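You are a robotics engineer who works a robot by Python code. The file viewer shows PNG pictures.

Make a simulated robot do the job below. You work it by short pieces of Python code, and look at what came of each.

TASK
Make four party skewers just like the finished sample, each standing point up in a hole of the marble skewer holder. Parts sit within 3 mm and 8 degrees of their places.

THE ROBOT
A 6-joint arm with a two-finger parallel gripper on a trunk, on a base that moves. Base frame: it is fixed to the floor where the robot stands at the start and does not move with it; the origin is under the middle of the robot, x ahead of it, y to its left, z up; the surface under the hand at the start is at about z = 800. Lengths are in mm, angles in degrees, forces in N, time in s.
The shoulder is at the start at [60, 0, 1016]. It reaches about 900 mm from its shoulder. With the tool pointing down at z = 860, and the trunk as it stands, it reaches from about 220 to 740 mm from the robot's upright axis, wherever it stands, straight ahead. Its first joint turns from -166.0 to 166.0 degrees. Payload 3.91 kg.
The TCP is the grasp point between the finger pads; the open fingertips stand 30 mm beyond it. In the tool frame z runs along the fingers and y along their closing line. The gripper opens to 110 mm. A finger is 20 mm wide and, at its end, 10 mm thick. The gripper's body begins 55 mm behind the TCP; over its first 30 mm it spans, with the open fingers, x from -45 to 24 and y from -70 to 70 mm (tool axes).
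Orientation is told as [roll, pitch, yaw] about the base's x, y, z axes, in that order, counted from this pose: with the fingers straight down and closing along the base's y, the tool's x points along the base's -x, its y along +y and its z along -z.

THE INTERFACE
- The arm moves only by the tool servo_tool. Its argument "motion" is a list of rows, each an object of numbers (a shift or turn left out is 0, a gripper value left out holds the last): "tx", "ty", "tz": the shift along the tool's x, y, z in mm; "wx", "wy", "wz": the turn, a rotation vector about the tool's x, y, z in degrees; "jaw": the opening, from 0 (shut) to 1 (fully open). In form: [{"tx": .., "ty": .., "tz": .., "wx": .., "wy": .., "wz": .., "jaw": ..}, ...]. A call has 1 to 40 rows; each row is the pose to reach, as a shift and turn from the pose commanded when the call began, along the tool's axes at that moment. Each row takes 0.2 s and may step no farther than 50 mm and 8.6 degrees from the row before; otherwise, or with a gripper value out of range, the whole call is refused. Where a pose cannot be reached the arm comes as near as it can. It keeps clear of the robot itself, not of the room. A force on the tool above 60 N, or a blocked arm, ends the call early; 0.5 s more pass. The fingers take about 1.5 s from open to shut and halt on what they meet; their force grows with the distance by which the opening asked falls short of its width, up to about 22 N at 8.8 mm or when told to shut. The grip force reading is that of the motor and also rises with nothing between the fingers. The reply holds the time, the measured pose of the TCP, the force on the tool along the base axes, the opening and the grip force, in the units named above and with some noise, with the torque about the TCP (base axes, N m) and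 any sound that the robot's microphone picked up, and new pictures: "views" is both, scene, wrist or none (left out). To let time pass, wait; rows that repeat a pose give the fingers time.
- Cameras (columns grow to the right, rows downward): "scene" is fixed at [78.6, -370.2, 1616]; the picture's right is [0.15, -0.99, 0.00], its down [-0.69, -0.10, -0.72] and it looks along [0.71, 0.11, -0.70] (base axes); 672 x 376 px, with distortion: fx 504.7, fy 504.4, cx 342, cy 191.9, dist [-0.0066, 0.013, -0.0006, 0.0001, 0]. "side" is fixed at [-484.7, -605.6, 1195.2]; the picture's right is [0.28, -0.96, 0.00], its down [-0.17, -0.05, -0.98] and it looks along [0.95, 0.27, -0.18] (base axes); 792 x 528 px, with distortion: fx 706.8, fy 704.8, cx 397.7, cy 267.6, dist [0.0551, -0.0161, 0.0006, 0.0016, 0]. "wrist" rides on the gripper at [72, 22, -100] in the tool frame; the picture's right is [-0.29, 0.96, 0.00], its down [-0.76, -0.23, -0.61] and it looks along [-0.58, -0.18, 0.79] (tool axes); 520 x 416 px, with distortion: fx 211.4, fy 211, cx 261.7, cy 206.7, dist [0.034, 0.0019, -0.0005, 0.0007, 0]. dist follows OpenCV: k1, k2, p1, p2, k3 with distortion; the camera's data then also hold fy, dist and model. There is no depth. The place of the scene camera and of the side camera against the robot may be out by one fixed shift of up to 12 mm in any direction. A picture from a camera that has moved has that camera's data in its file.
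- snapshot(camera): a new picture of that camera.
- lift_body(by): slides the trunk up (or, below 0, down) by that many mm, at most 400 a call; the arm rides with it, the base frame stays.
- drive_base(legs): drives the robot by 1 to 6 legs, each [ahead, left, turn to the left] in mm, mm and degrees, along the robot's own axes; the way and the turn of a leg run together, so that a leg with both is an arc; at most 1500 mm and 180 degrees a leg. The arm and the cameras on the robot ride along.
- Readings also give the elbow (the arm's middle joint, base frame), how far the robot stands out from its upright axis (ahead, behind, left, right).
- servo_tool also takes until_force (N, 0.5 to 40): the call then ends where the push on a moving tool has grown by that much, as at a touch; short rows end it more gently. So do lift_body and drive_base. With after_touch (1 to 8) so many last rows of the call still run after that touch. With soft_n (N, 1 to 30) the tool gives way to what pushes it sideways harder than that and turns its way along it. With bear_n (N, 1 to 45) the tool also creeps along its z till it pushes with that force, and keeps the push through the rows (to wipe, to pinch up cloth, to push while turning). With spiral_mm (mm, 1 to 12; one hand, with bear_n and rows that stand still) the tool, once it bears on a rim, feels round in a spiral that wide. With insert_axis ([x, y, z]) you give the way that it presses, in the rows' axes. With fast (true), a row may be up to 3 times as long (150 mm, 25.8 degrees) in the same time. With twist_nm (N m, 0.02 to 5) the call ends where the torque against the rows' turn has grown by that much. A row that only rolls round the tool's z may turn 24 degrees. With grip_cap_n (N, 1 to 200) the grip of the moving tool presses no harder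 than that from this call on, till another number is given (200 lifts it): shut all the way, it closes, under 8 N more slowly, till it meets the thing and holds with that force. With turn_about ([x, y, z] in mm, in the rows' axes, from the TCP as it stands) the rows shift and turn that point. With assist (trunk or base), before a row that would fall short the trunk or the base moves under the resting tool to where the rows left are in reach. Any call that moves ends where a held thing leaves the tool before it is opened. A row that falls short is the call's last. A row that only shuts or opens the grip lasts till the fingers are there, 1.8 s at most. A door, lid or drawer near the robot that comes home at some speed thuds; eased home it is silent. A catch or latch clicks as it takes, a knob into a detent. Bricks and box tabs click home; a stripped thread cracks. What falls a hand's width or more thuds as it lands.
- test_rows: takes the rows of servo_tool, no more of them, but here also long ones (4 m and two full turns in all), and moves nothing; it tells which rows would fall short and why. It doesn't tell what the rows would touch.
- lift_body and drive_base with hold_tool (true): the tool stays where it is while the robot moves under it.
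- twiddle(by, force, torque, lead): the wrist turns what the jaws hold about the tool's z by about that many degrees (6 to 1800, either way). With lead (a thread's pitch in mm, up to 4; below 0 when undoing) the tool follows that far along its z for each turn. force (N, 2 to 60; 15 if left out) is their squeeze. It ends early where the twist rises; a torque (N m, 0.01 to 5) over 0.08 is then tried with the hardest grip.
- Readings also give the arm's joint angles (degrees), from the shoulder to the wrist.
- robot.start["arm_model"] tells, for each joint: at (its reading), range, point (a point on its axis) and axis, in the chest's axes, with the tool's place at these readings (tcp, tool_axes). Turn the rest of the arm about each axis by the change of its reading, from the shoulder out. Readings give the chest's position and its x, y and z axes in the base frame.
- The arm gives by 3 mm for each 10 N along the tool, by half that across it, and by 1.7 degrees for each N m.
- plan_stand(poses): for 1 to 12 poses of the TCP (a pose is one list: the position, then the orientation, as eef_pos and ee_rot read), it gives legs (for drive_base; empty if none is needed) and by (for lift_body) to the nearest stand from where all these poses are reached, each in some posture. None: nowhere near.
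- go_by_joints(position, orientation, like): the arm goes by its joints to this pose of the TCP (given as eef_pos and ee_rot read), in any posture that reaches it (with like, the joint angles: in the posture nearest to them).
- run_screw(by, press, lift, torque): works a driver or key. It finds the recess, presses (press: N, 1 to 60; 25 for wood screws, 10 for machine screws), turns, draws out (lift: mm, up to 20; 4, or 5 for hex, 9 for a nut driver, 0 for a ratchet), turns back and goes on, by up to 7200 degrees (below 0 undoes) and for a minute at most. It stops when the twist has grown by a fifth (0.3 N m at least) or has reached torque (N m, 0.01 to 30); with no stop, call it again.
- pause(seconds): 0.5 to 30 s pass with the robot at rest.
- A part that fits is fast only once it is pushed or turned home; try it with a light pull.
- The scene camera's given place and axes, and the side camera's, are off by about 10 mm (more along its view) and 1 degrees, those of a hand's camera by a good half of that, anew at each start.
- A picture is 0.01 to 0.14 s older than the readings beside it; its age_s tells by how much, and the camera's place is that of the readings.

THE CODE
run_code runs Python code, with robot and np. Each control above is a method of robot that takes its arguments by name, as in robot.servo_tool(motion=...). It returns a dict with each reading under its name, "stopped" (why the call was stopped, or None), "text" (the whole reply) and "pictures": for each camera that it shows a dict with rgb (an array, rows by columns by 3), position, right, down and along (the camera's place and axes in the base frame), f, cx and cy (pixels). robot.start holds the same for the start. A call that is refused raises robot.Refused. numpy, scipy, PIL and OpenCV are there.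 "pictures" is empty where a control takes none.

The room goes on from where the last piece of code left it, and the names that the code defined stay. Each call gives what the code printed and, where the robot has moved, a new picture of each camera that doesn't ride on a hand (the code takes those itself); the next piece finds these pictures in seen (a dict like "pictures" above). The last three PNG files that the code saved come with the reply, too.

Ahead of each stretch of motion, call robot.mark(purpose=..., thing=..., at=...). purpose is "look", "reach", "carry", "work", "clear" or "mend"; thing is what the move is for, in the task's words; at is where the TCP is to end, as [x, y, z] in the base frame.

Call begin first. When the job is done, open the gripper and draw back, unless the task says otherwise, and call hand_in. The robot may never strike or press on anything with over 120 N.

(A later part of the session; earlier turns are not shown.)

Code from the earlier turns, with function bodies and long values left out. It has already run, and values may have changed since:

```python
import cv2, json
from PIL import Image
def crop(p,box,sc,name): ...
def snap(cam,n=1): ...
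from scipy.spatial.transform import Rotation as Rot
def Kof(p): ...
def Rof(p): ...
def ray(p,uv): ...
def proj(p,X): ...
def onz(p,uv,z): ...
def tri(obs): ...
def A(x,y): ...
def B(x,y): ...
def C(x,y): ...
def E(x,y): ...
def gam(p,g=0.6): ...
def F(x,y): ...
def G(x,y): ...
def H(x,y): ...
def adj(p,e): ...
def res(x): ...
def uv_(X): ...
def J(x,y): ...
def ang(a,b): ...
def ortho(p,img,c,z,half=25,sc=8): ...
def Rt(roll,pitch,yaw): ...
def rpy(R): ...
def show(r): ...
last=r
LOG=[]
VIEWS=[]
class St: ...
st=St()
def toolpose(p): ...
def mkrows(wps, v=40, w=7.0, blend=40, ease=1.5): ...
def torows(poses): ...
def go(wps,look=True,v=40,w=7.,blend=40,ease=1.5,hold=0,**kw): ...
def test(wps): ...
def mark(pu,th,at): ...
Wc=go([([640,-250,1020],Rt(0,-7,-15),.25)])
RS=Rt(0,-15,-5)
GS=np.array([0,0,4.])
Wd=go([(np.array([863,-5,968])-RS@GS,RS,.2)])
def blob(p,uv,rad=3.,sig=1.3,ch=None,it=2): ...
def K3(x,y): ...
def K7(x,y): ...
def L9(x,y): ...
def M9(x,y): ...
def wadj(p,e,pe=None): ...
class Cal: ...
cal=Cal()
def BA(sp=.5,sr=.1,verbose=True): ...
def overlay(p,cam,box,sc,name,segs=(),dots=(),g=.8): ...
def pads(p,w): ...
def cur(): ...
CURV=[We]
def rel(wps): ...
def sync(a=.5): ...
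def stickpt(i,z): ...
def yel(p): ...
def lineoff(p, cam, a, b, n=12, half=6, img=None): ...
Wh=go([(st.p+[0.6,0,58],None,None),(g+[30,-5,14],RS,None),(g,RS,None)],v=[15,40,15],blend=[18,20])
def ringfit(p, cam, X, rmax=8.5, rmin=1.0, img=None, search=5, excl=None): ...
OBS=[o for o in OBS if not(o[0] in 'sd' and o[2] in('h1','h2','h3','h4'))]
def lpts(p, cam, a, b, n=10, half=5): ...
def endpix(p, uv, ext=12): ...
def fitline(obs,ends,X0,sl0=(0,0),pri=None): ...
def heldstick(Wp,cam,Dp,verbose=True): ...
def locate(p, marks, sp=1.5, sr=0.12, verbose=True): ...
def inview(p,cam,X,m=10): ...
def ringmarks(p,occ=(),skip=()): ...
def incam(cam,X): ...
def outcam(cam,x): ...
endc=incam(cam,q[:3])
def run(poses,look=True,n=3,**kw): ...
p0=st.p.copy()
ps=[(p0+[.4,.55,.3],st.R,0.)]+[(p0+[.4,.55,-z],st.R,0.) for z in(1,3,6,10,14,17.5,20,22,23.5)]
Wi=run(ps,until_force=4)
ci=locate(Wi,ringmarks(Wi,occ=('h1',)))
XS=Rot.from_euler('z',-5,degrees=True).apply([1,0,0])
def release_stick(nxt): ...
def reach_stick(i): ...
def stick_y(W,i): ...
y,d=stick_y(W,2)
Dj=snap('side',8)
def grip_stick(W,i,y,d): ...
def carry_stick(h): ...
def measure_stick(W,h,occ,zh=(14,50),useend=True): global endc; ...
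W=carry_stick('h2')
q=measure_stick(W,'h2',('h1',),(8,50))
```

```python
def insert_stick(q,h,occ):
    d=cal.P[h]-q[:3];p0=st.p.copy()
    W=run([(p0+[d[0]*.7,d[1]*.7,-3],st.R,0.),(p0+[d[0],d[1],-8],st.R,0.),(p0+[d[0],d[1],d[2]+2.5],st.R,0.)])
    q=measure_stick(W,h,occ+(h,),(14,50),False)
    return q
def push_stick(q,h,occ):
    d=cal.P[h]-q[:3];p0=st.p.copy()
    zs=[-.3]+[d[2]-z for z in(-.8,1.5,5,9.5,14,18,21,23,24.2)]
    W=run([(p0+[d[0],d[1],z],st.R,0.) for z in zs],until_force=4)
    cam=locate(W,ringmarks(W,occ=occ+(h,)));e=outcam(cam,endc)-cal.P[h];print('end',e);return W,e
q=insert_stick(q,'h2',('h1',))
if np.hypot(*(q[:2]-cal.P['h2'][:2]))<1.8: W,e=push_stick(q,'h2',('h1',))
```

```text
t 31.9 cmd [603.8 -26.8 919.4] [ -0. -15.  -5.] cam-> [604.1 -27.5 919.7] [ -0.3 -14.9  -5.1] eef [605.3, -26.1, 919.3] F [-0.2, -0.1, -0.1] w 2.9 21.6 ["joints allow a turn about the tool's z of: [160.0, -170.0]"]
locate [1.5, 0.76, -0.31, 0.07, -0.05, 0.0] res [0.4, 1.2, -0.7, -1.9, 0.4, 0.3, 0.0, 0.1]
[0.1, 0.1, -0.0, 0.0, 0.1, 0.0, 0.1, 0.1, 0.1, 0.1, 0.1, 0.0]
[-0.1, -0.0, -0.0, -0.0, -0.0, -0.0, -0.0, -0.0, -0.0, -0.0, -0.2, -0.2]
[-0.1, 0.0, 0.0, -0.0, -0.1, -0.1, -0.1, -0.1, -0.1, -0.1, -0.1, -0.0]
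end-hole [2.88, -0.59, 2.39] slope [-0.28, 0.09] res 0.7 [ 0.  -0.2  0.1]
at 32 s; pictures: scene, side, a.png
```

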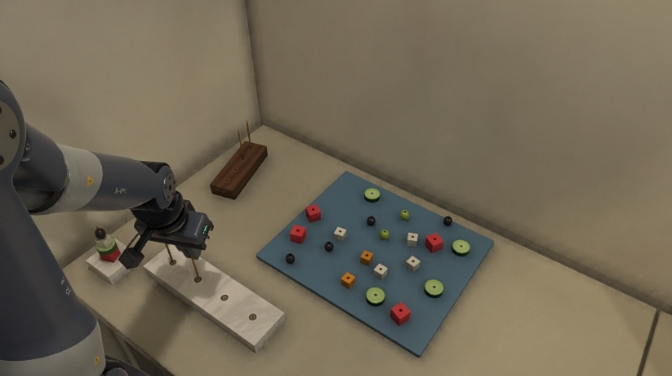

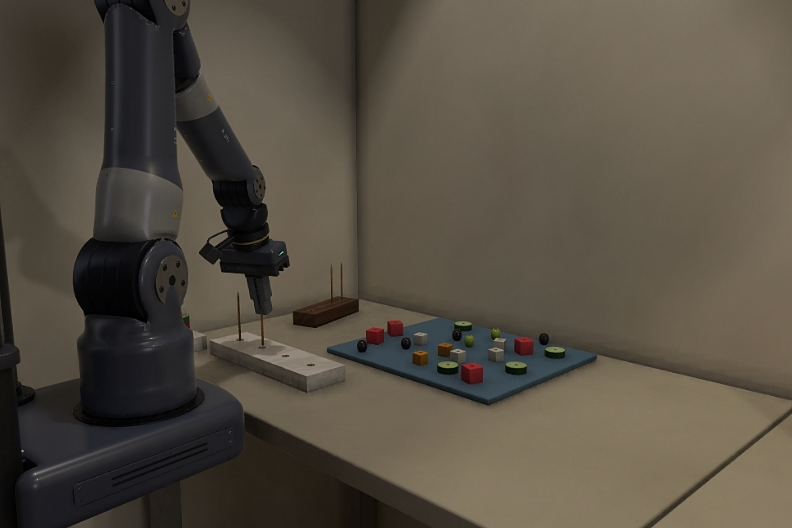

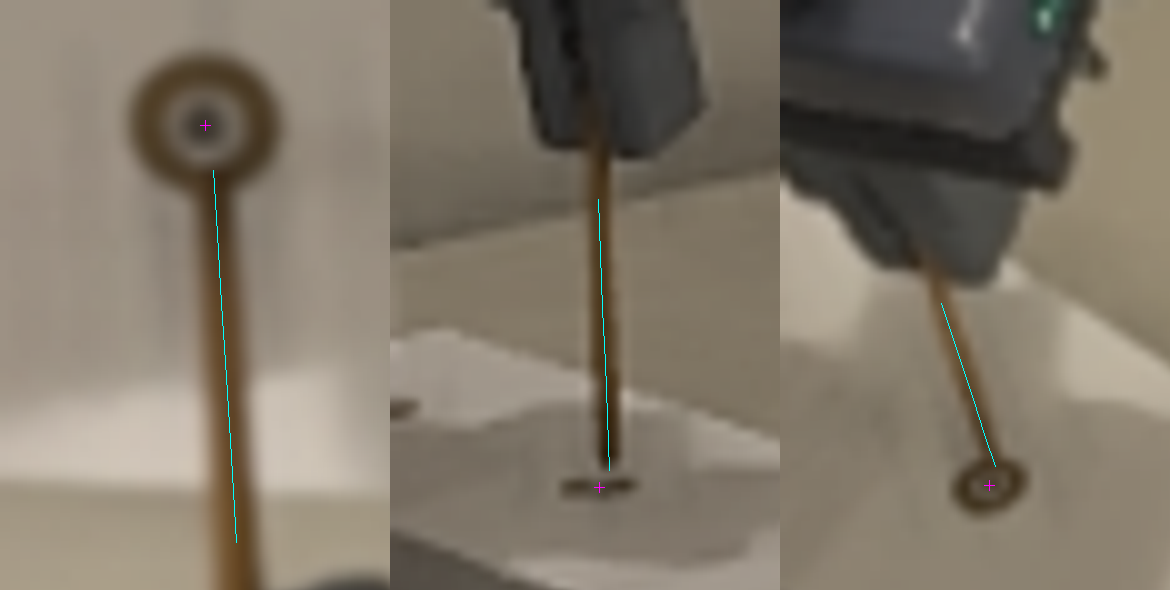

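```python
for r,cp,cR,sp_,sR in LOG[-3:]: print(r['joint angles'],r['chest position'],r['robot x, y, heading'])
Wt=snap('wrist',2);print(toolpose(Wt)[0],cur()[0],cv2.phaseCorrelate(Wt['f32'][60:160,100:220].mean(2),CURV[0]['f32'][60:160,100:220].mean(2)))
d=(cal.P['h2']-q[:3])*.65;p0=st.p.copy()
W=run([(p0+[d[0]*.6,d[1]*.6,-.4],st.R,0.),(p0+[d[0],d[1],-.8],st.R,0.)])
q=measure_stick(W,'h2',('h1','h2'),(14,50),False)
r=last;print(r['joint angles'],r['chest position'],r['robot x, y, heading'])
```

```text
[-25.3, 55.8, 0.0, 55.8, -2.0, 53.4, 6.9] [222.3, 11.0, 1015.1] [220.1, 10.0, -24.3]
[-23.3, 11.5, 0.0, 121.1, -2.0, 32.4, 5.5] [221.9, 9.4, 1015.5] [220.1, 10.0, -24.3]
[-23.0, 14.0, 0.0, 121.0, -2.0, 30.0, 5.3] [222.0, 9.4, 1015.6] [220.1, 10.0, -24.3]
[604.1 -27.5 919.7] [604.1 -27.5 919.7] ((-0.01773546172400131, 0.013085476793143869), 0.9988640273380882)
t 32.3 cmd [601.9 -26.5 918.6] [ -0. -15.  -5.] cam-> [603.9 -26.6 918.8] [ -0.1 -15.1  -5.1] eef [602.6, -25.5, 918.7] F [0.1, -0.6, 0.0] w 2.9 21.8 ["joints allow a turn about the tool's z of: [160.0, -170.0]"]
locate [-0.35, 0.84, 0.16, -0.04, 0.03, 0.07] res [0.1, 0.8, -0.4, -1.8, 0.7, -0.1, -0.3, 0.6]
[0.1, -0.0, 0.0, -0.0, 0.0, 0.0, 0.0, 0.0, 0.0, 0.0, 0.0, 0.0]
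[-0.2, -0.2, -0.1, -0.1, -0.1, -0.1, -0.1, -0.2, -0.2, -0.2, -0.3, -0.2]
[-0.4, -0.4, -0.4, -0.4, -0.4, -0.4, -0.4, -0.4, -0.4, -0.4, -0.4, -0.4]
end-hole [1.2, 0.28, 1.91] slope [-0.17, 0.04] res 0.7 [ 0.  -0.2  0. ]
[-23.2, 13.8, 0.0, 121.4, -2.2, 29.8, 5.7] [221.8, 9.4, 1015.6] [220.1, 10.0, -24.3]
at 32 s; pictures: scene, side, a.png
```

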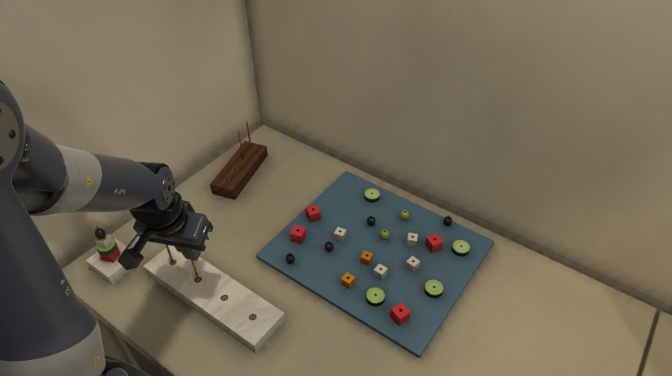

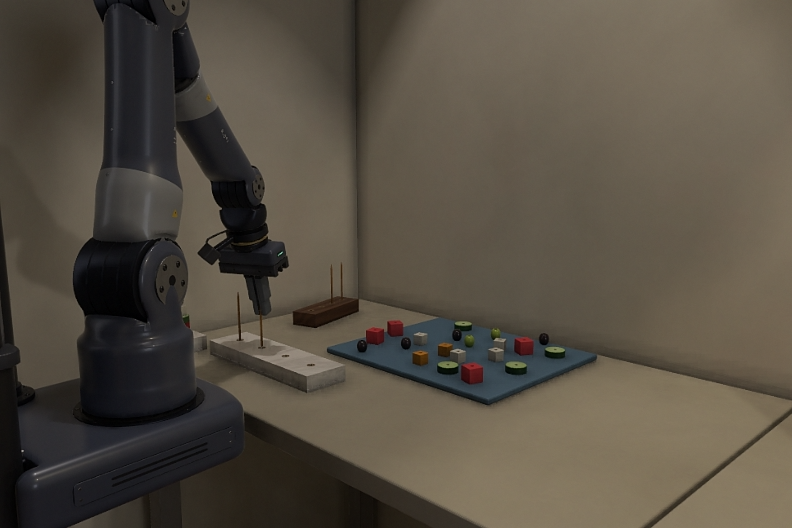

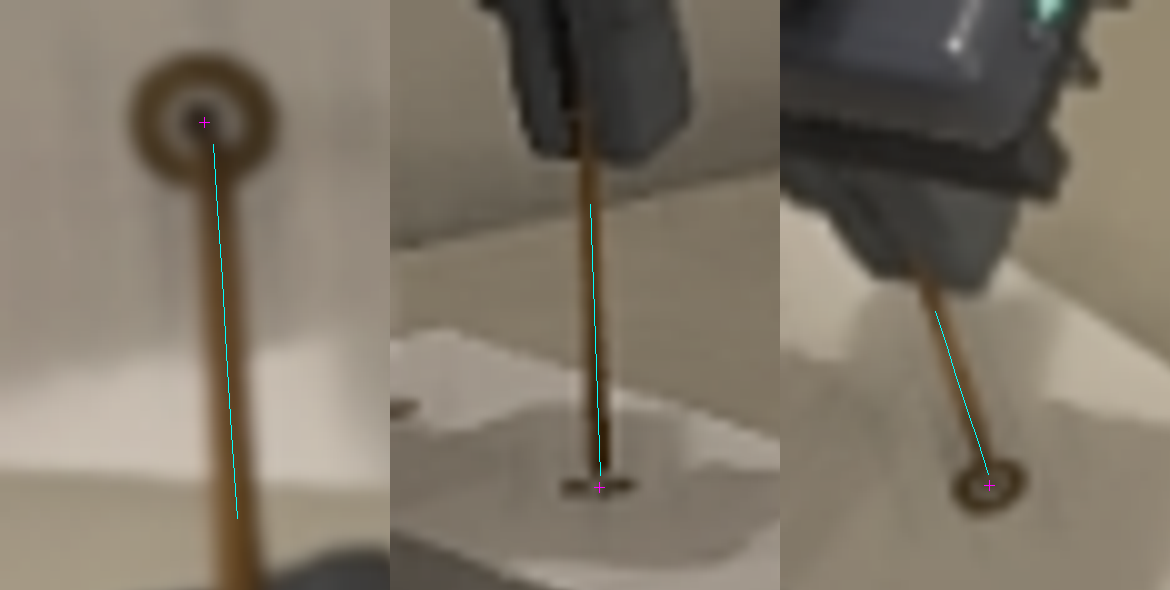

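```python
def push_stick(q,h,occ,gain=.9):
    d=cal.P[h]-q[:3];p0=st.p.copy()
    zs=[-.2]+[min(-.3,d[2]-z) for z in(-1.,1.5,5,9.5,14,18,21,23,24.4)]
    W=run([(p0+[d[0]*gain,d[1]*gain,z],st.R,0.) for z in zs],until_force=4)
    cam=locate(W,ringmarks(W,occ=occ+(h,)));e=outcam(cam,endc)-cal.P[h];print('end',e);return W,e
W,e=push_stick(q,'h2',('h1',))
if e[2]>-10: q=measure_stick(W,'h2',('h1','h2'),(14,50),False)
```

```text
t 35.0 cmd [600.8 -26.7 892.3] [ -0. -15.  -5.] cam-> [601.6 -26.5 894.4] [ -0.2 -15.   -5. ] eef [600.2, -24.5, 895.3] F [0.2, -1.1, 2.7] w 2.9 22.0 ["joints allow a turn about the tool's z of: [160.0, -180.0]", "stopped in row 10: the force on the tool changed by as much as was asked; the commanded pose now lies on the row's line, as far along as the tool got"]
locate [0.81, 0.68, 0.35, -0.01, -0.01, -0.01] res [0.2, 0.5, -0.9, -1.2, 1.2, 0.9, -0.4, -0.2]
end [ -0.7   0.3 -22.3]
at 35 s; pictures: scene, side
```

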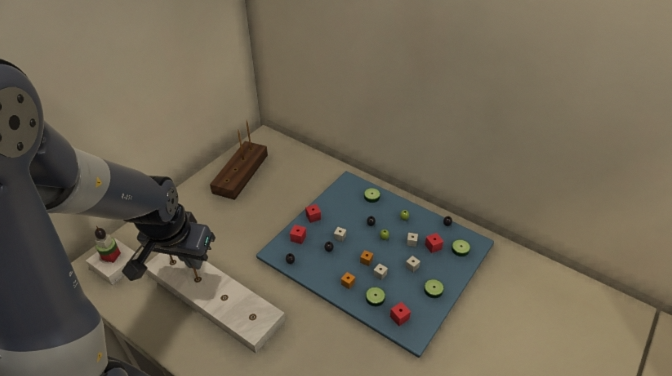

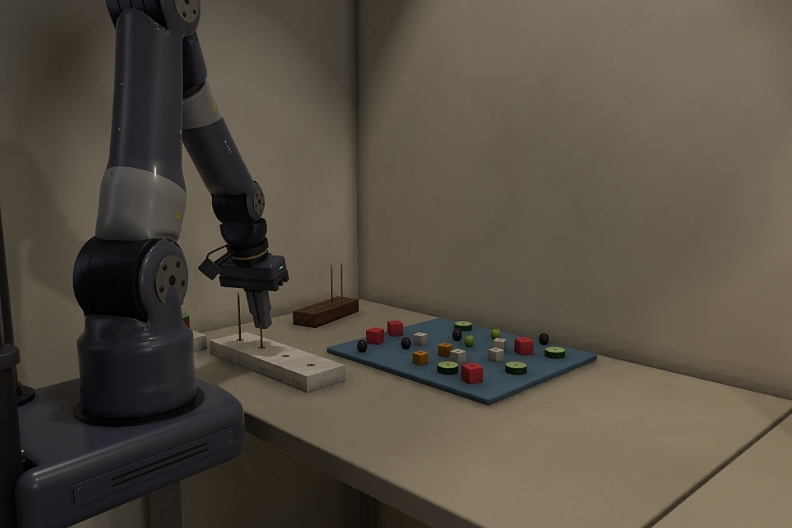

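```python
release_stick(3)
W=reach_stick(3)
y,d=stick_y(W,3)
overlay(W,wadj(W,cal.w),(200,80,340,240),6,'a.png',pads(W,W['width']+1.6),[cal.P[k] for k in('sb2','sb3','st3')]);
```

```text
t 35.6 cmd [600.8 -26.7 894.3] [ -0. -15.  -5.] cam-> [601.3 -26.8 894.5] [ -0.2 -15.   -5. ] eef [600.0, -24.8, 895.5] F [0.5, -0.5, -0.1] w 19.6 0.2 ['mean force: [0.21, 0.11, 0.61]', "joints allow a turn about the tool's z of: [160.0, -180.0]"]
t 39.3 cmd [954.  -20.9 894.9] [ -0. -15.  -5.] cam-> [953.3 -22.2 894.5] [ -0.2 -15.   -5. ] eef [954.7, -21.0, 893.3] F [0.8, -0.5, -0.5] w 19.6 0.1 ["joints allow a turn about the tool's z of: [160.0, -170.0]"]
ring [-2. -0.  0.] 0.09 y [2.4 2.4 2.4 2.4 2.5 2.6 2.7 2.7 2.7 2.8] G [1.3 1.2 3.3]
at 39 s; pictures: scene, side, a.png
```

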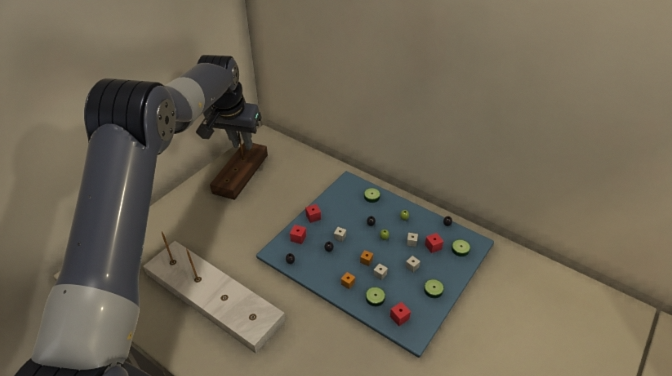

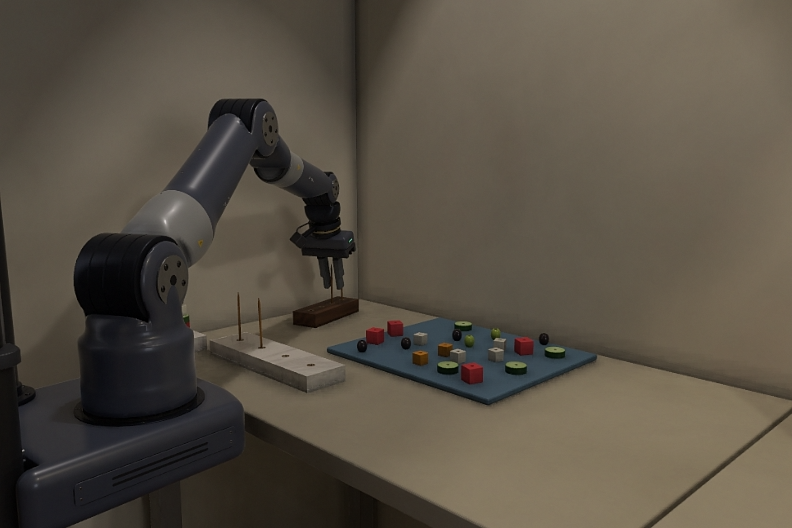

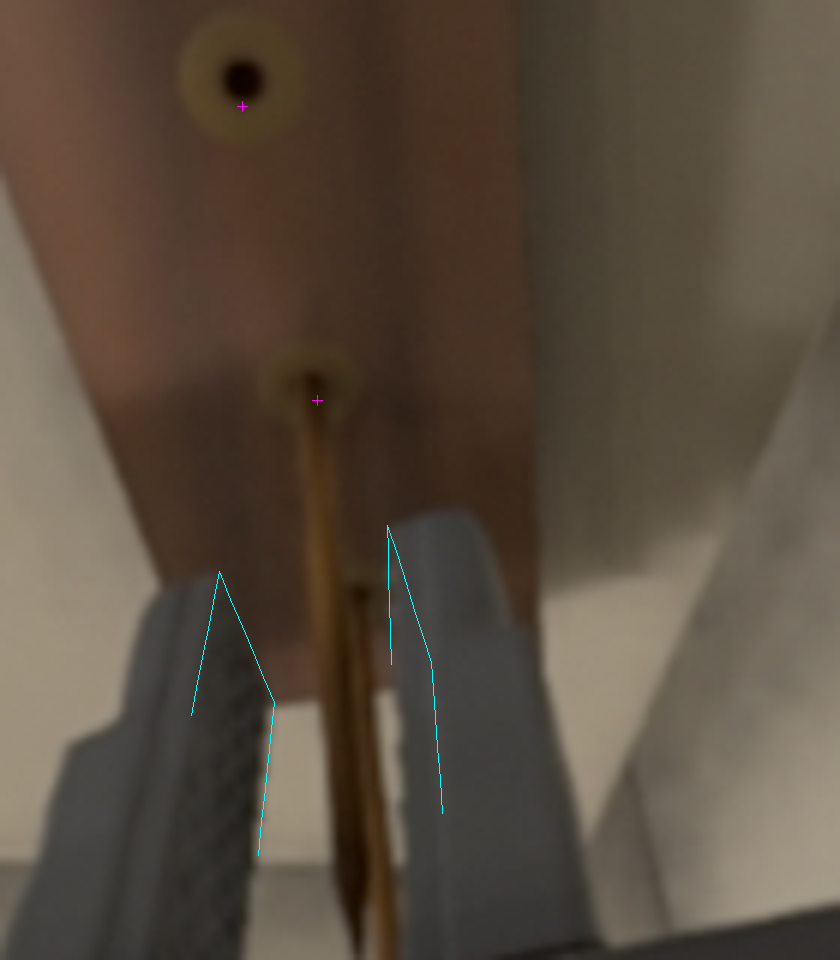

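```python
def carry_stick(h,hov=5):
    sync(.3)
    g=cal.P[h]+[0,0,89.5+hov]-RS@GS*[1,1,0]
    mark('carry','skewer stick',g-[0,0,22+hov])
    return go([(st.p+[0.6,0,62],None,None),(g+[0,0,30],RS,None),(g+[0,0,8],RS,None),(g,RS,None)],v=[15,40,12,4],blend=[18,13,0])
grip_stick(W,3,y*.85,d)
W=carry_stick('h3')
q=measure_stick(W,'h3',('h1','h2','h3'),(14,50),False)
```

```text
t 40.0 cmd [952.7 -18.6 895.2] [ -0. -15.  -5.] cam-> [953.  -18.8 894. ] [  0.3 -14.7  -5.2] eef [953.2, -19.0, 894.2] F [-0.2, 0.4, -0.1] w 2.8 21.3 ["joints allow a turn about the tool's z of: [160.0, -170.0]"]
t 44.5 cmd [568.1 -87.6 921.9] [ -0. -15.  -5.] cam-> [567.8 -87.6 922.5] [  0.3 -14.9  -5.2] eef [567.2, -86.3, 922.3] F [-0.4, 0.9, 0.5] w 2.8 21.7 ["joints allow a turn about the tool's z of: [180.0, -150.0]"]
locate [0.49, 0.27, 0.46, 0.04, -0.03, 0.06] res [0.5, 0.1, -0.5, 0.1, -0.2, -0.3, 0.2, 0.2]
[0.0, -0.1, 0.1, 0.2, 0.2, 0.2, 0.3, 0.4, 0.4, 0.3, 0.3, 0.3]
[-0.9, -0.8, -0.8, -0.8, -0.8, -0.9, -0.8, -0.8, -0.8, -0.8, -0.9, -1.0]
[-0.9, -0.8, -0.8, -0.8, -0.8, -0.8, -0.8, -0.7, -0.7, -0.7, -0.7, -0.7]
end-hole [0.43, 1.04, 5.98] slope [-0.34, -0.41] res 1.0 [ 0.  -0.3 -0.4]
at 44 s; pictures: scene, side, a.png
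```

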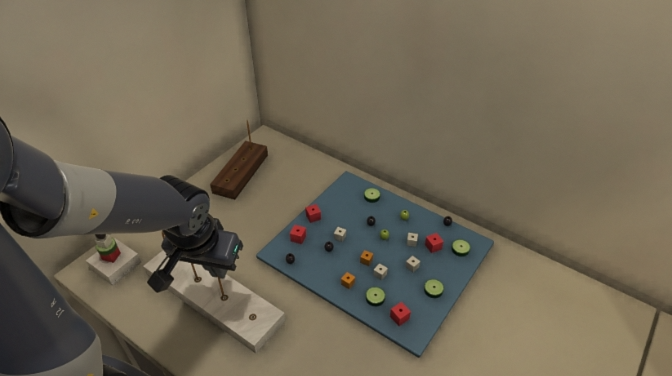

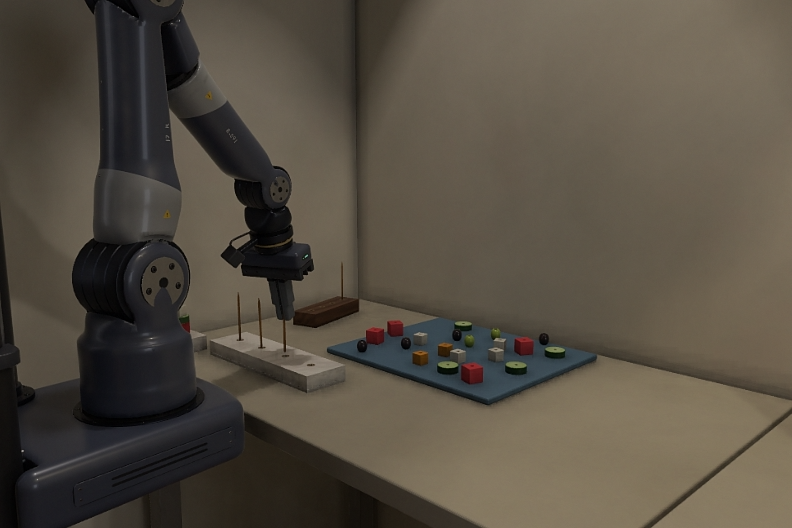

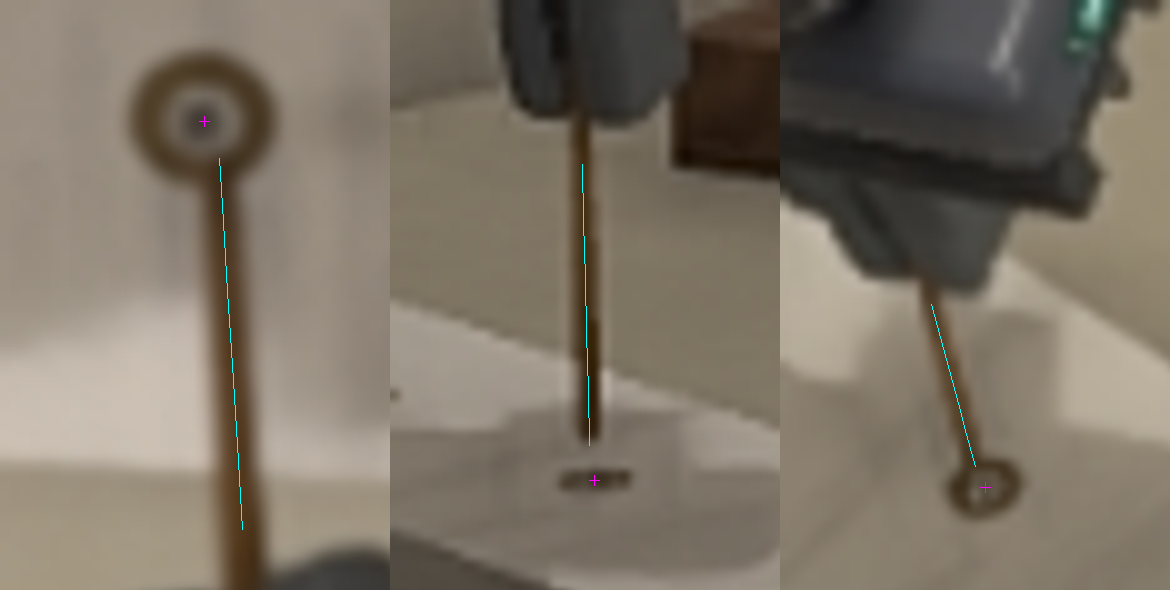

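```python
def push_stick(q,h,occ,gain=.9):
    d=cal.P[h]-q[:3];p0=st.p.copy()
    zs=[min(-.2,(d[2]+2)/2)]+[min(-.3,d[2]-z) for z in(-1.,1.5,5,9.5,14,18,21,23,24.6)]
    W=run([(p0+[d[0]*gain,d[1]*gain,z],st.R,0.) for z in zs],until_force=4)
    cam=locate(W,ringmarks(W,occ=occ+(h,)));e=outcam(cam,endc)-cal.P[h];print('end',e);return W,e
W,e=push_stick(q,'h3',('h1','h2'))
if e[2]>-10: q=measure_stick(W,'h3',('h1','h2','h3'),(14,50),False)
```

```text
t 46.5 cmd [567.8 -88.5 891.3] [ -0. -15.  -5.] cam-> [568.5 -88.  902.5] [ -0.1 -15.   -5. ] eef [567.0, -88.0, 903.4] F [-1.4, 1.0, -0.5] w 3.0 21.6 ["joints allow a turn about the tool's z of: [190.0, -150.0]", "stopped in row 8: the force on the tool changed by as much as was asked; the commanded pose now lies on the row's line, as far along as the tool got"]
locate [-0.16, -0.37, 0.51, 0.01, -0.01, 0.08] res [0.3, 0.3, -0.0, -0.0, -0.5, -1.0, 0.3, 0.6]
end [ -1.5  -0.3 -13.9]
at 46 s; pictures: scene, side
```

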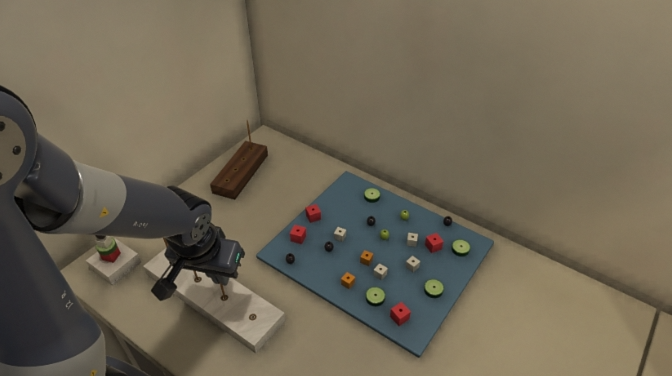

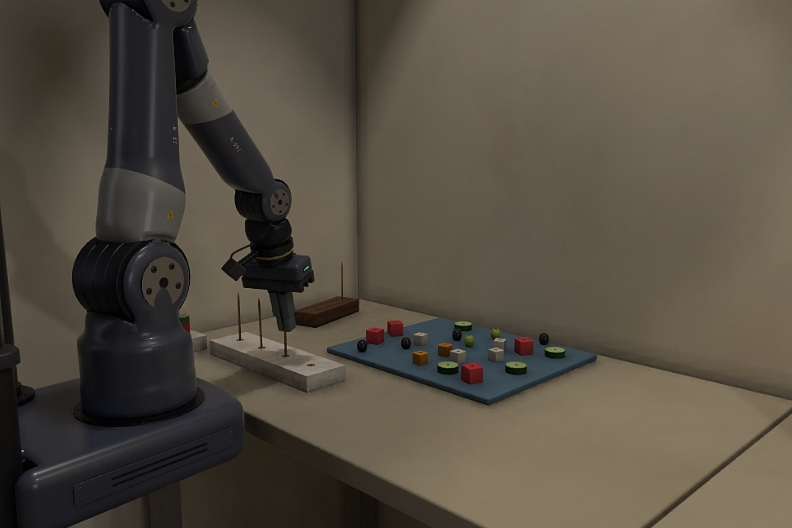

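```python
p0=st.p.copy()
W=run([(p0+[-.3,.2,-z],st.R,0.) for z in(2,5,7.5,9.5,11)],until_force=6)
cam=locate(W,ringmarks(W,occ=('h1','h2','h3')));e=outcam(cam,endc)-cal.P['h3'];print('end',e)
```

```text
t 48.2 cmd [567.5 -88.3 891.2] [ -0. -15.  -5.] cam-> [567.4 -88.6 893.7] [ -0.1 -15.1  -5. ] eef [566.2, -86.4, 893.1] F [0.2, 1.6, 1.1] w 3.0 22.0 ["joints allow a turn about the tool's z of: [190.0, -150.0]", "stopped in row 5: the force on the tool changed by as much as was asked; the commanded pose now lies on the row's line, as far along as the tool got"]
locate [0.56, 0.19, 0.21, 0.02, -0.02, 0.06] res [0.2, 0.2, -0.1, 0.1, -0.3, -0.7, 0.2, 0.4]
end [ -1.8  -0.3 -23.1]
at 48 s; pictures: scene, side
```

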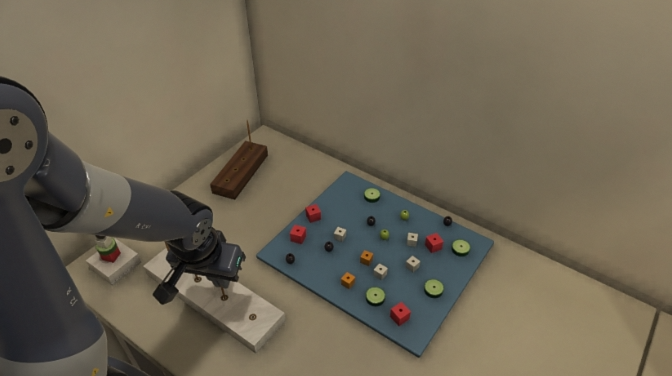

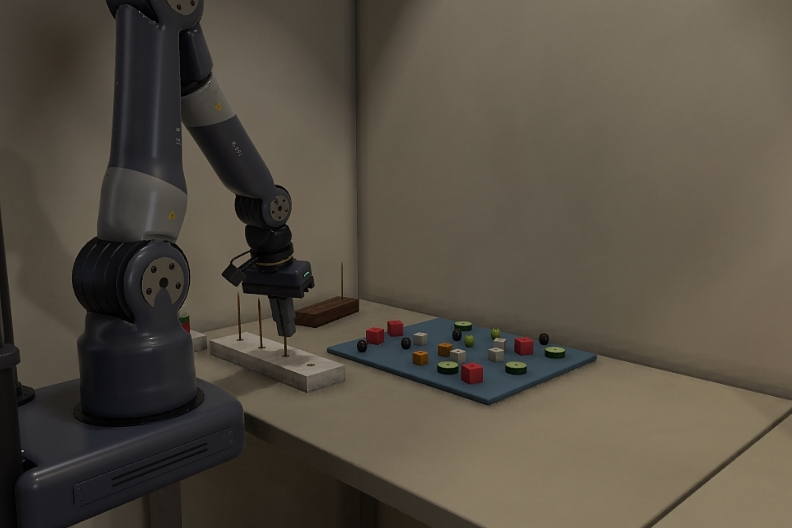

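```python
g=stickpt(4,891)-RS@GS
test([(g-XS*55+[0,0,18],RS),(g+[3,0,0],RS),(g+[3,0,50],RS)])
release_stick(4)
W=reach_stick(4)
y,d=stick_y(W,4)
overlay(W,wadj(W,cal.w),(200,80,340,240),6,'a.png',pads(W,W['width']+1.6),[cal.P[k] for k in('sb3','sb4','st4')]);
```

```text
every row is in reach
t 49.5 cmd [567.5 -88.3 893.5] [ -0. -15.  -5.] cam-> [568.4 -89.3 893.7] [ -0.2 -15.   -4.9] eef [567.8, -87.8, 893.1] F [0.3, 0.3, 0.0] w 20.0 0.1 ['mean force: [0.31, 0.26, 0.33]', "joints allow a turn about the tool's z of: [190.0, -150.0]"]
t 53.7 cmd [992.6 -29.3 894.9] [ -0. -15.  -5.] cam-> [995.4 -29.  894.7] [ -0.1 -15.1  -5. ] eef [995.5, -28.9, 894.0] F [0.8, 0.0, -0.3] w 20.0 0.1 ["joints allow a turn about the tool's z of: [160.0, -170.0]"]
ring [0.  0.2 0. ] 0.17 y [0.2 0.2 0.2 0.2 0.2 0.2 0.1 0.1 0.1 0.1] G [ 2.7 -0.4  3.2]
at 54 s; pictures: scene, side, a.png
```

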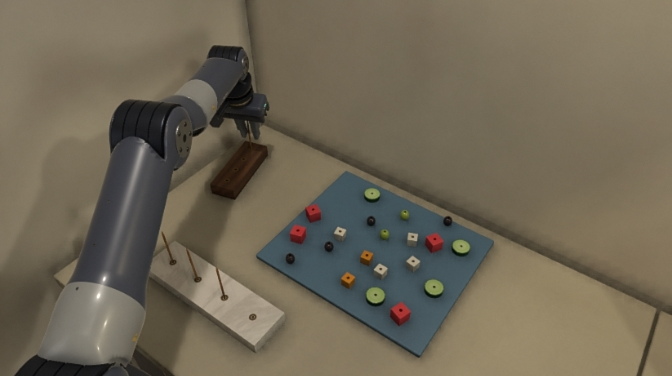

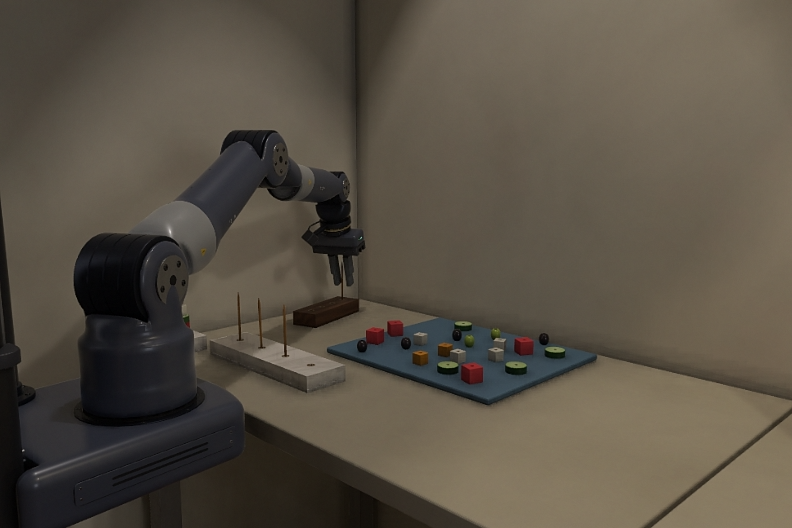

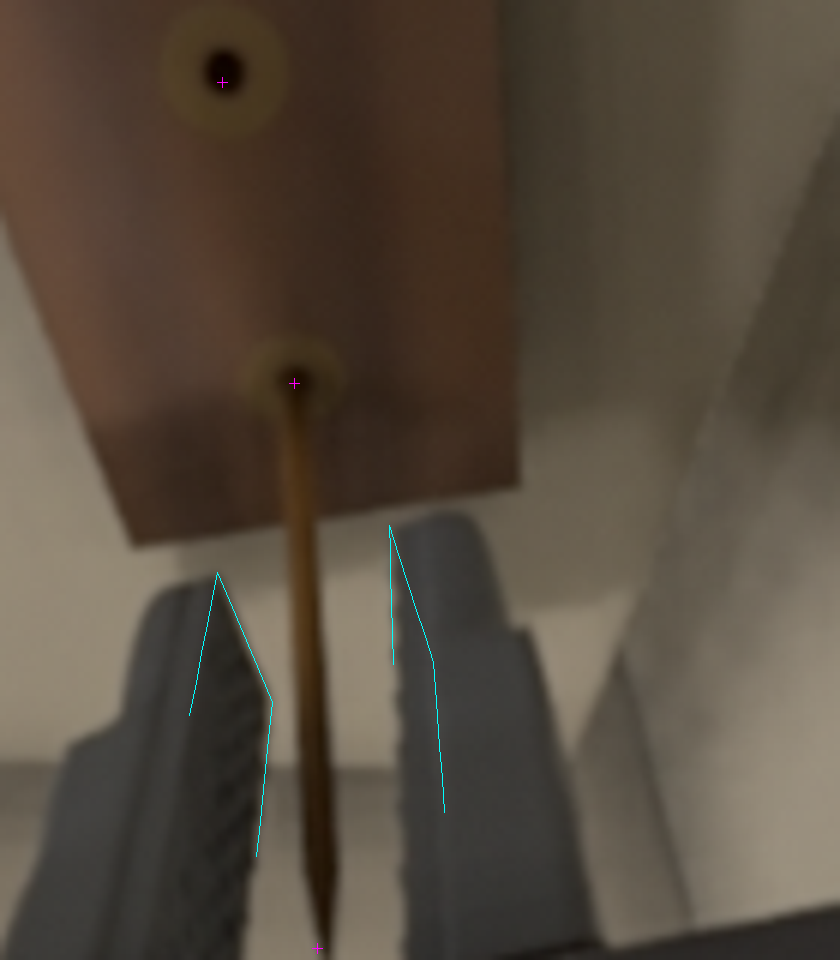

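```python
grip_stick(W,4,y*.85,d)
W=carry_stick('h4')
q=measure_stick(W,'h4',('h1','h2','h3','h4'),(14,50),False)
```

```text
t 54.4 cmd [989.8 -29.  895. ] [ -0. -15.  -5.] cam-> [991.8 -30.5 895. ] [ -0.1 -14.9  -5.1] eef [991.8, -28.7, 893.9] F [-0.4, 0.1, -0.6] w 3.0 22.5 ["joints allow a turn about the tool's z of: [160.0, -170.0]"]
t 59.7 cmd [ 534.8 -149.2  921.9] [ -0. -15.  -5.] cam-> [ 534.8 -147.5  920.7] [ -0.1 -15.   -5. ] eef [533.3, -148.1, 920.4] F [-0.4, 0.3, -0.6] w 3.0 21.9 ["joints allow a turn about the tool's z of: [210.0, -130.0]"]
locate [-0.35, -0.55, 0.08, 0.03, -0.02, -0.03] res [0.2, 0.2, -0.1, 0.2, -0.1, -0.6, 0.1, 0.2]
[0.7, 0.8, 0.8, 0.8, 0.9, 0.9, 0.9, 0.8, 0.8, 0.7, 0.8, 0.7]
[-1.1, -1.1, -1.1, -1.0, -1.0, -1.0, -1.0, -1.0, -0.9, -1.0, -1.1, -1.0]
[-1.1, -1.0, -1.0, -1.1, -1.1, -1.1, -1.1, -1.1, -1.0, -1.0, -1.0, -1.0]
end-hole [0.86, 1.07, 3.79] slope [0.1, -0.13] res 0.6 [-0.   0.1 -0.1]
at 60 s; pictures: scene, side, a.png
```

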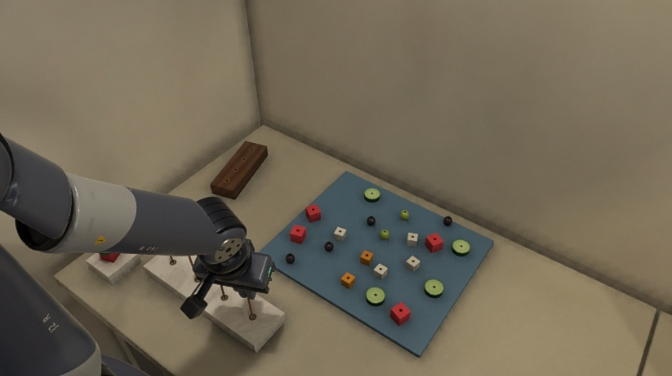

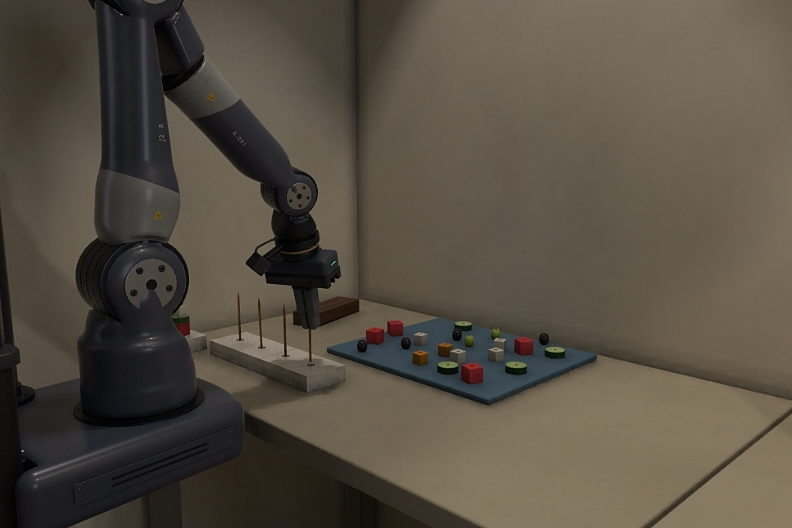

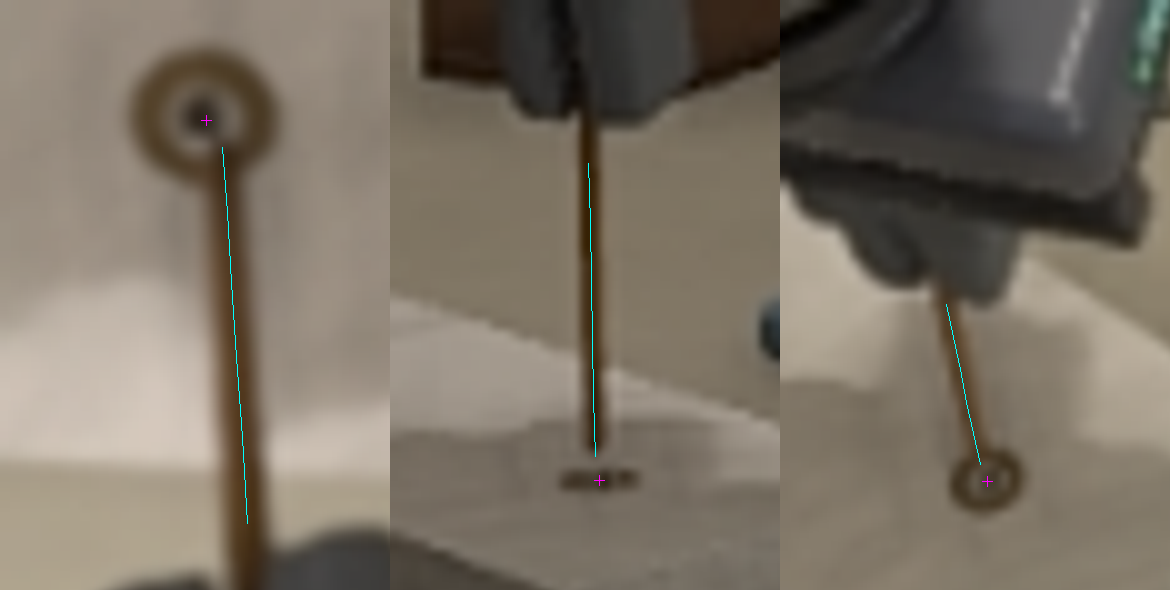

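```python
W,e=push_stick(q,'h4',('h1','h2','h3'),1.)
if e[2]>-8: q=measure_stick(W,'h4',('h1','h2','h3','h4'),(14,50),False)
```

```text
t 62.3 cmd [ 533.9 -150.2  893.5] [ -0. -15.  -5.] cam-> [ 533.8 -150.4  893.6] [ -0.1 -14.9  -5. ] eef [534.1, -149.4, 894.4] F [0.2, -0.7, 1.6] w 3.0 22.2 ["joints allow a turn about the tool's z of: [210.0, -130.0]", "stopped in row 10: the force on the tool changed by as much as was asked; the commanded pose now lies on the row's line, as far along as the tool got"]
locate [0.19, 0.83, 0.9, 0.02, -0.02, -0.07] res [-0.3, -0.0, 0.4, 0.0, 0.2, 0.4, -0.2, -0.4]
end [ -2.7  -0.1 -22.4]
at 62 s; pictures: scene, side
```

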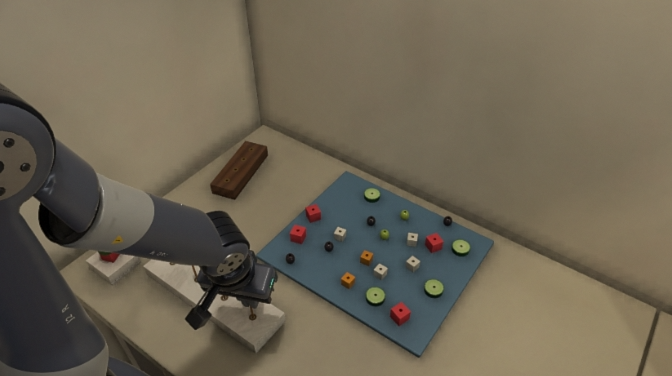

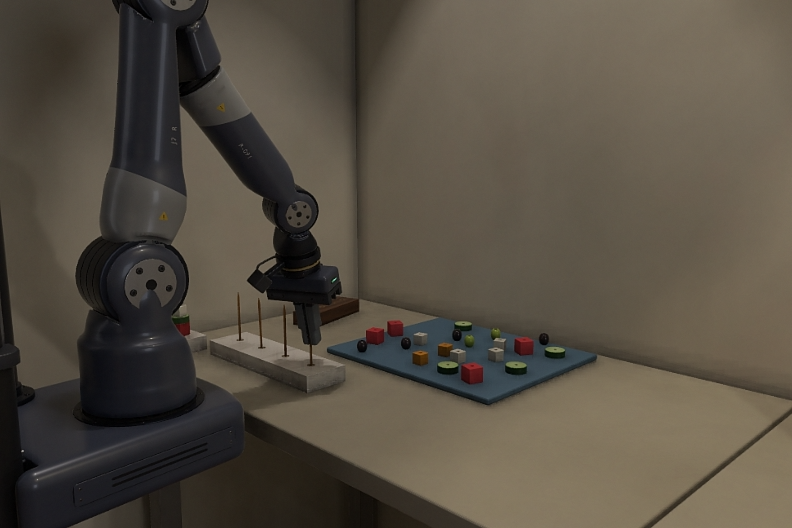

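```python
# add ring sightings from the views over the holder
have={id(o[1]) for o in OBS}
for v in VIEWS:
    tp,R=toolpose(v)
    if id(v) in have or tp[0]>700 or tp[2]>945: continue
    mk=ringmarks(v,occ=('h1','h2','h3','h4'))
    if len(mk)>=3 and (tp[2]<900 or tp[1]<-60):
        for k,uv,sg in mk: OBS.append(('w',v,k,uv,.2))
OBS=[o for o in OBS]
import time;t=time.time();BA(1.,.1);print(time.time()-t)
for k in cal.P: print(k,cal.P[k],end='; ')
YAW=dict(R1=-10.5,R2=32,R3=32,R4=-42,W1=-14.5,W2=-2.5,W3=-37,W4=-29)
def cube(top,s,yaw,h=None):
    h=h or s;Rz=Rot.from_euler('z',yaw,degrees=True);c=[top+Rz.apply([a*s/2,b*s/2,0]) for a,b in[(1,1),(1,-1),(-1,-1),(-1,1)]];d=[x-[0,0,h] for x in c]
    return [(c[i],c[(i+1)%4]) for i in range(4)]+[(d[i],d[(i+1)%4]) for i in range(4)]+[(c[i],d[i]) for i in range(4)]
def circ(c,r,n=24):
    a=np.linspace(0,2*np.pi,n+1);q=c+np.c_[r*np.cos(a),r*np.sin(a),0*a];return [(q[i],q[i+1]) for i in range(n)]
def vcam(v): return wadj(v,cal.w,cal.pe.get(id(v)))
sp=cal.P['samtip']*[1,1,0]+[0,0,cal.P['h1'][2]]
overlay(Wh,vcam(Wh),(350,5,490,120),8,'a.png',cube(sp+[0,0,25],25,-9)+circ(sp+[0,0,25],18)+circ(sp+[0,0,37],18)+cube(sp+[0,0,56],19,-9),[cal.P['samtip'],sp+[0,0,79]])
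overlay(Wd,vcam(Wd),(0,85,100,215),8,'b.png',cube(cal.P['R2'],25,32)+circ(cal.P['C1'],18)+circ(cal.P['C1']-[0,0,12],18),[cal.P['R2'],cal.P['C1']])
sg=[]
for k in YAW: sg+=cube(cal.P[k],25 if k[0]=='R' else 19,YAW[k])
overlay(Wc,vcam(Wc),(100,85,345,240),6.4,'c.png',sg+circ(cal.P['C4'],18)+circ(cal.P['C3'],18),[cal.P[k]+[0,0,11.5] for k in('O1','O2','O3')]);
```

```text
cost 48.711728349247664 456 219
[[-12.0, 6.71, -3.69, -0.31, -0.28, -1.42], [-10.9, 1.59, 0.42, 0.06, 0.06, 0.34], [4.29, 6.59, -6.82, -0.11, 0.02, -0.18]] sd w [0.42, 0.33, 0.58, 0.09, 0.12, 0.11]
rms {0: 0.13, 1: 0.11, 2: 0.12, 's': 0.18, 'd': 0.19, 3: 0.04, 4: 0.02, 5: 0.14, 6: 0.08, 7: 0.1, 8: 0.04, 9: 0.06, 10: 0.04, 11: 0.05, 12: 0.07}
pe [[-0.34, -0.37, 0.57, -0.03, 0.05, 0.04], [0.05, -0.09, 0.17, 0.05, 0.01, -0.05], [0.9, -0.83, 0.34, -0.03, -0.02, -0.17], [-0.79, -0.78, -0.28, -0.02, 0.02, -0.02], [0.15, -0.64, 0.25, -0.02, -0.01, -0.01], [0.33, 0.93, -0.39, -0.0, -0.03, 0.1], [-0.51, 0.51, -0.45, -0.03, 0.05, 0.06], [0.67, 0.41, 0.12, 0.01, -0.02, -0.01], [0.38, 0.21, 0.23, 0.03, -0.03, 0.01], [-0.21, -0.41, 0.28, -0.0, -0.0, 0.03], [0.47, 0.11, 0.01, 0.01, -0.01, 0.02], [-0.39, -0.61, -0.14, 0.01, 0.0, -0.04], [0.19, 0.6, 0.52, 0.03, -0.02, -0.05]]
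tool [[-0.2, -0.9], [0.9, 1.1], [-0.2, -0.1], [-0.6, -0.8], [0.9, 1.1], [-0.6, -1.2], [-0.3, 0.3], [0.4, -0.7], [0.1, -0.5], [0.8, -0.4], [0.3, -0.2], [0.0, -0.4], [0.9, 1.3], [-0.3, 0.1]]
39.28672432899475
h1 [635.5  35.2 827.4]; h2 [602.2 -26.2 827.3]; h3 [569.  -87.8 827.3]; h4 [ 535.7 -149.4  827.2]; sb1 [876.8  -4.  829.4]; sb2 [916.7 -12.8 829.4]; sb3 [955.7 -20.4 829.5]; sb4 [994.3 -29.  829.5]; st1 [878.4  -3.6 918.4]; st2 [917.6 -12.2 917.6]; st4 [993.4 -29.8 917.5]; samtip [633.  159.6 919.1]; R1 [ 740.3 -193.3  837.1]; R2 [ 803.7 -214.3  836.9]; R3 [ 752.9 -471.9  837. ]; R4 [ 576.9 -410.1  836.9]; C1 [ 883.2 -335.   823.4]; C2 [ 752.8 -527.1  823.4]; C3 [ 645.2 -471.7  823.2]; C4 [ 613.3 -363.   823.2]; W1 [ 754.5 -278.7  831. ]; W2 [ 758.8 -427.9  831. ]; W3 [ 695.4 -430.2  831. ]; W4 [ 668.6 -368.4  830.9]; O1 [ 677.7 -188.3  822. ]; O2 [ 717.9 -260.3  822.1]; O3 [ 799.3 -339.4  822. ]; O4 [ 820.4 -501.7  822.1]; G1 [ 765.3 -370.1  822.3]; G2 [ 827.  -410.   821.9]; Y1 [ 699.  -339.1  830.7]; Y2 [ 640.1 -308.5  830.7]; bd1 [ 686.1 -117.2  809.5]; bd2 [ 965.9 -266.6  809.5]; bd3 [ 786.7 -597.6  809.4]; m1 [619.2  89.  827.1]; m2 [689.7  51.5 827.3]; m3 [ 550.9 -203.4  827.1]; tc [594.1 269.9 797.8]; tc2 [1135.8  -20.   797.8]; st3 [954.8 -21.4 918.5];
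at 62 s; pictures: a.png, b.png, c.png
```

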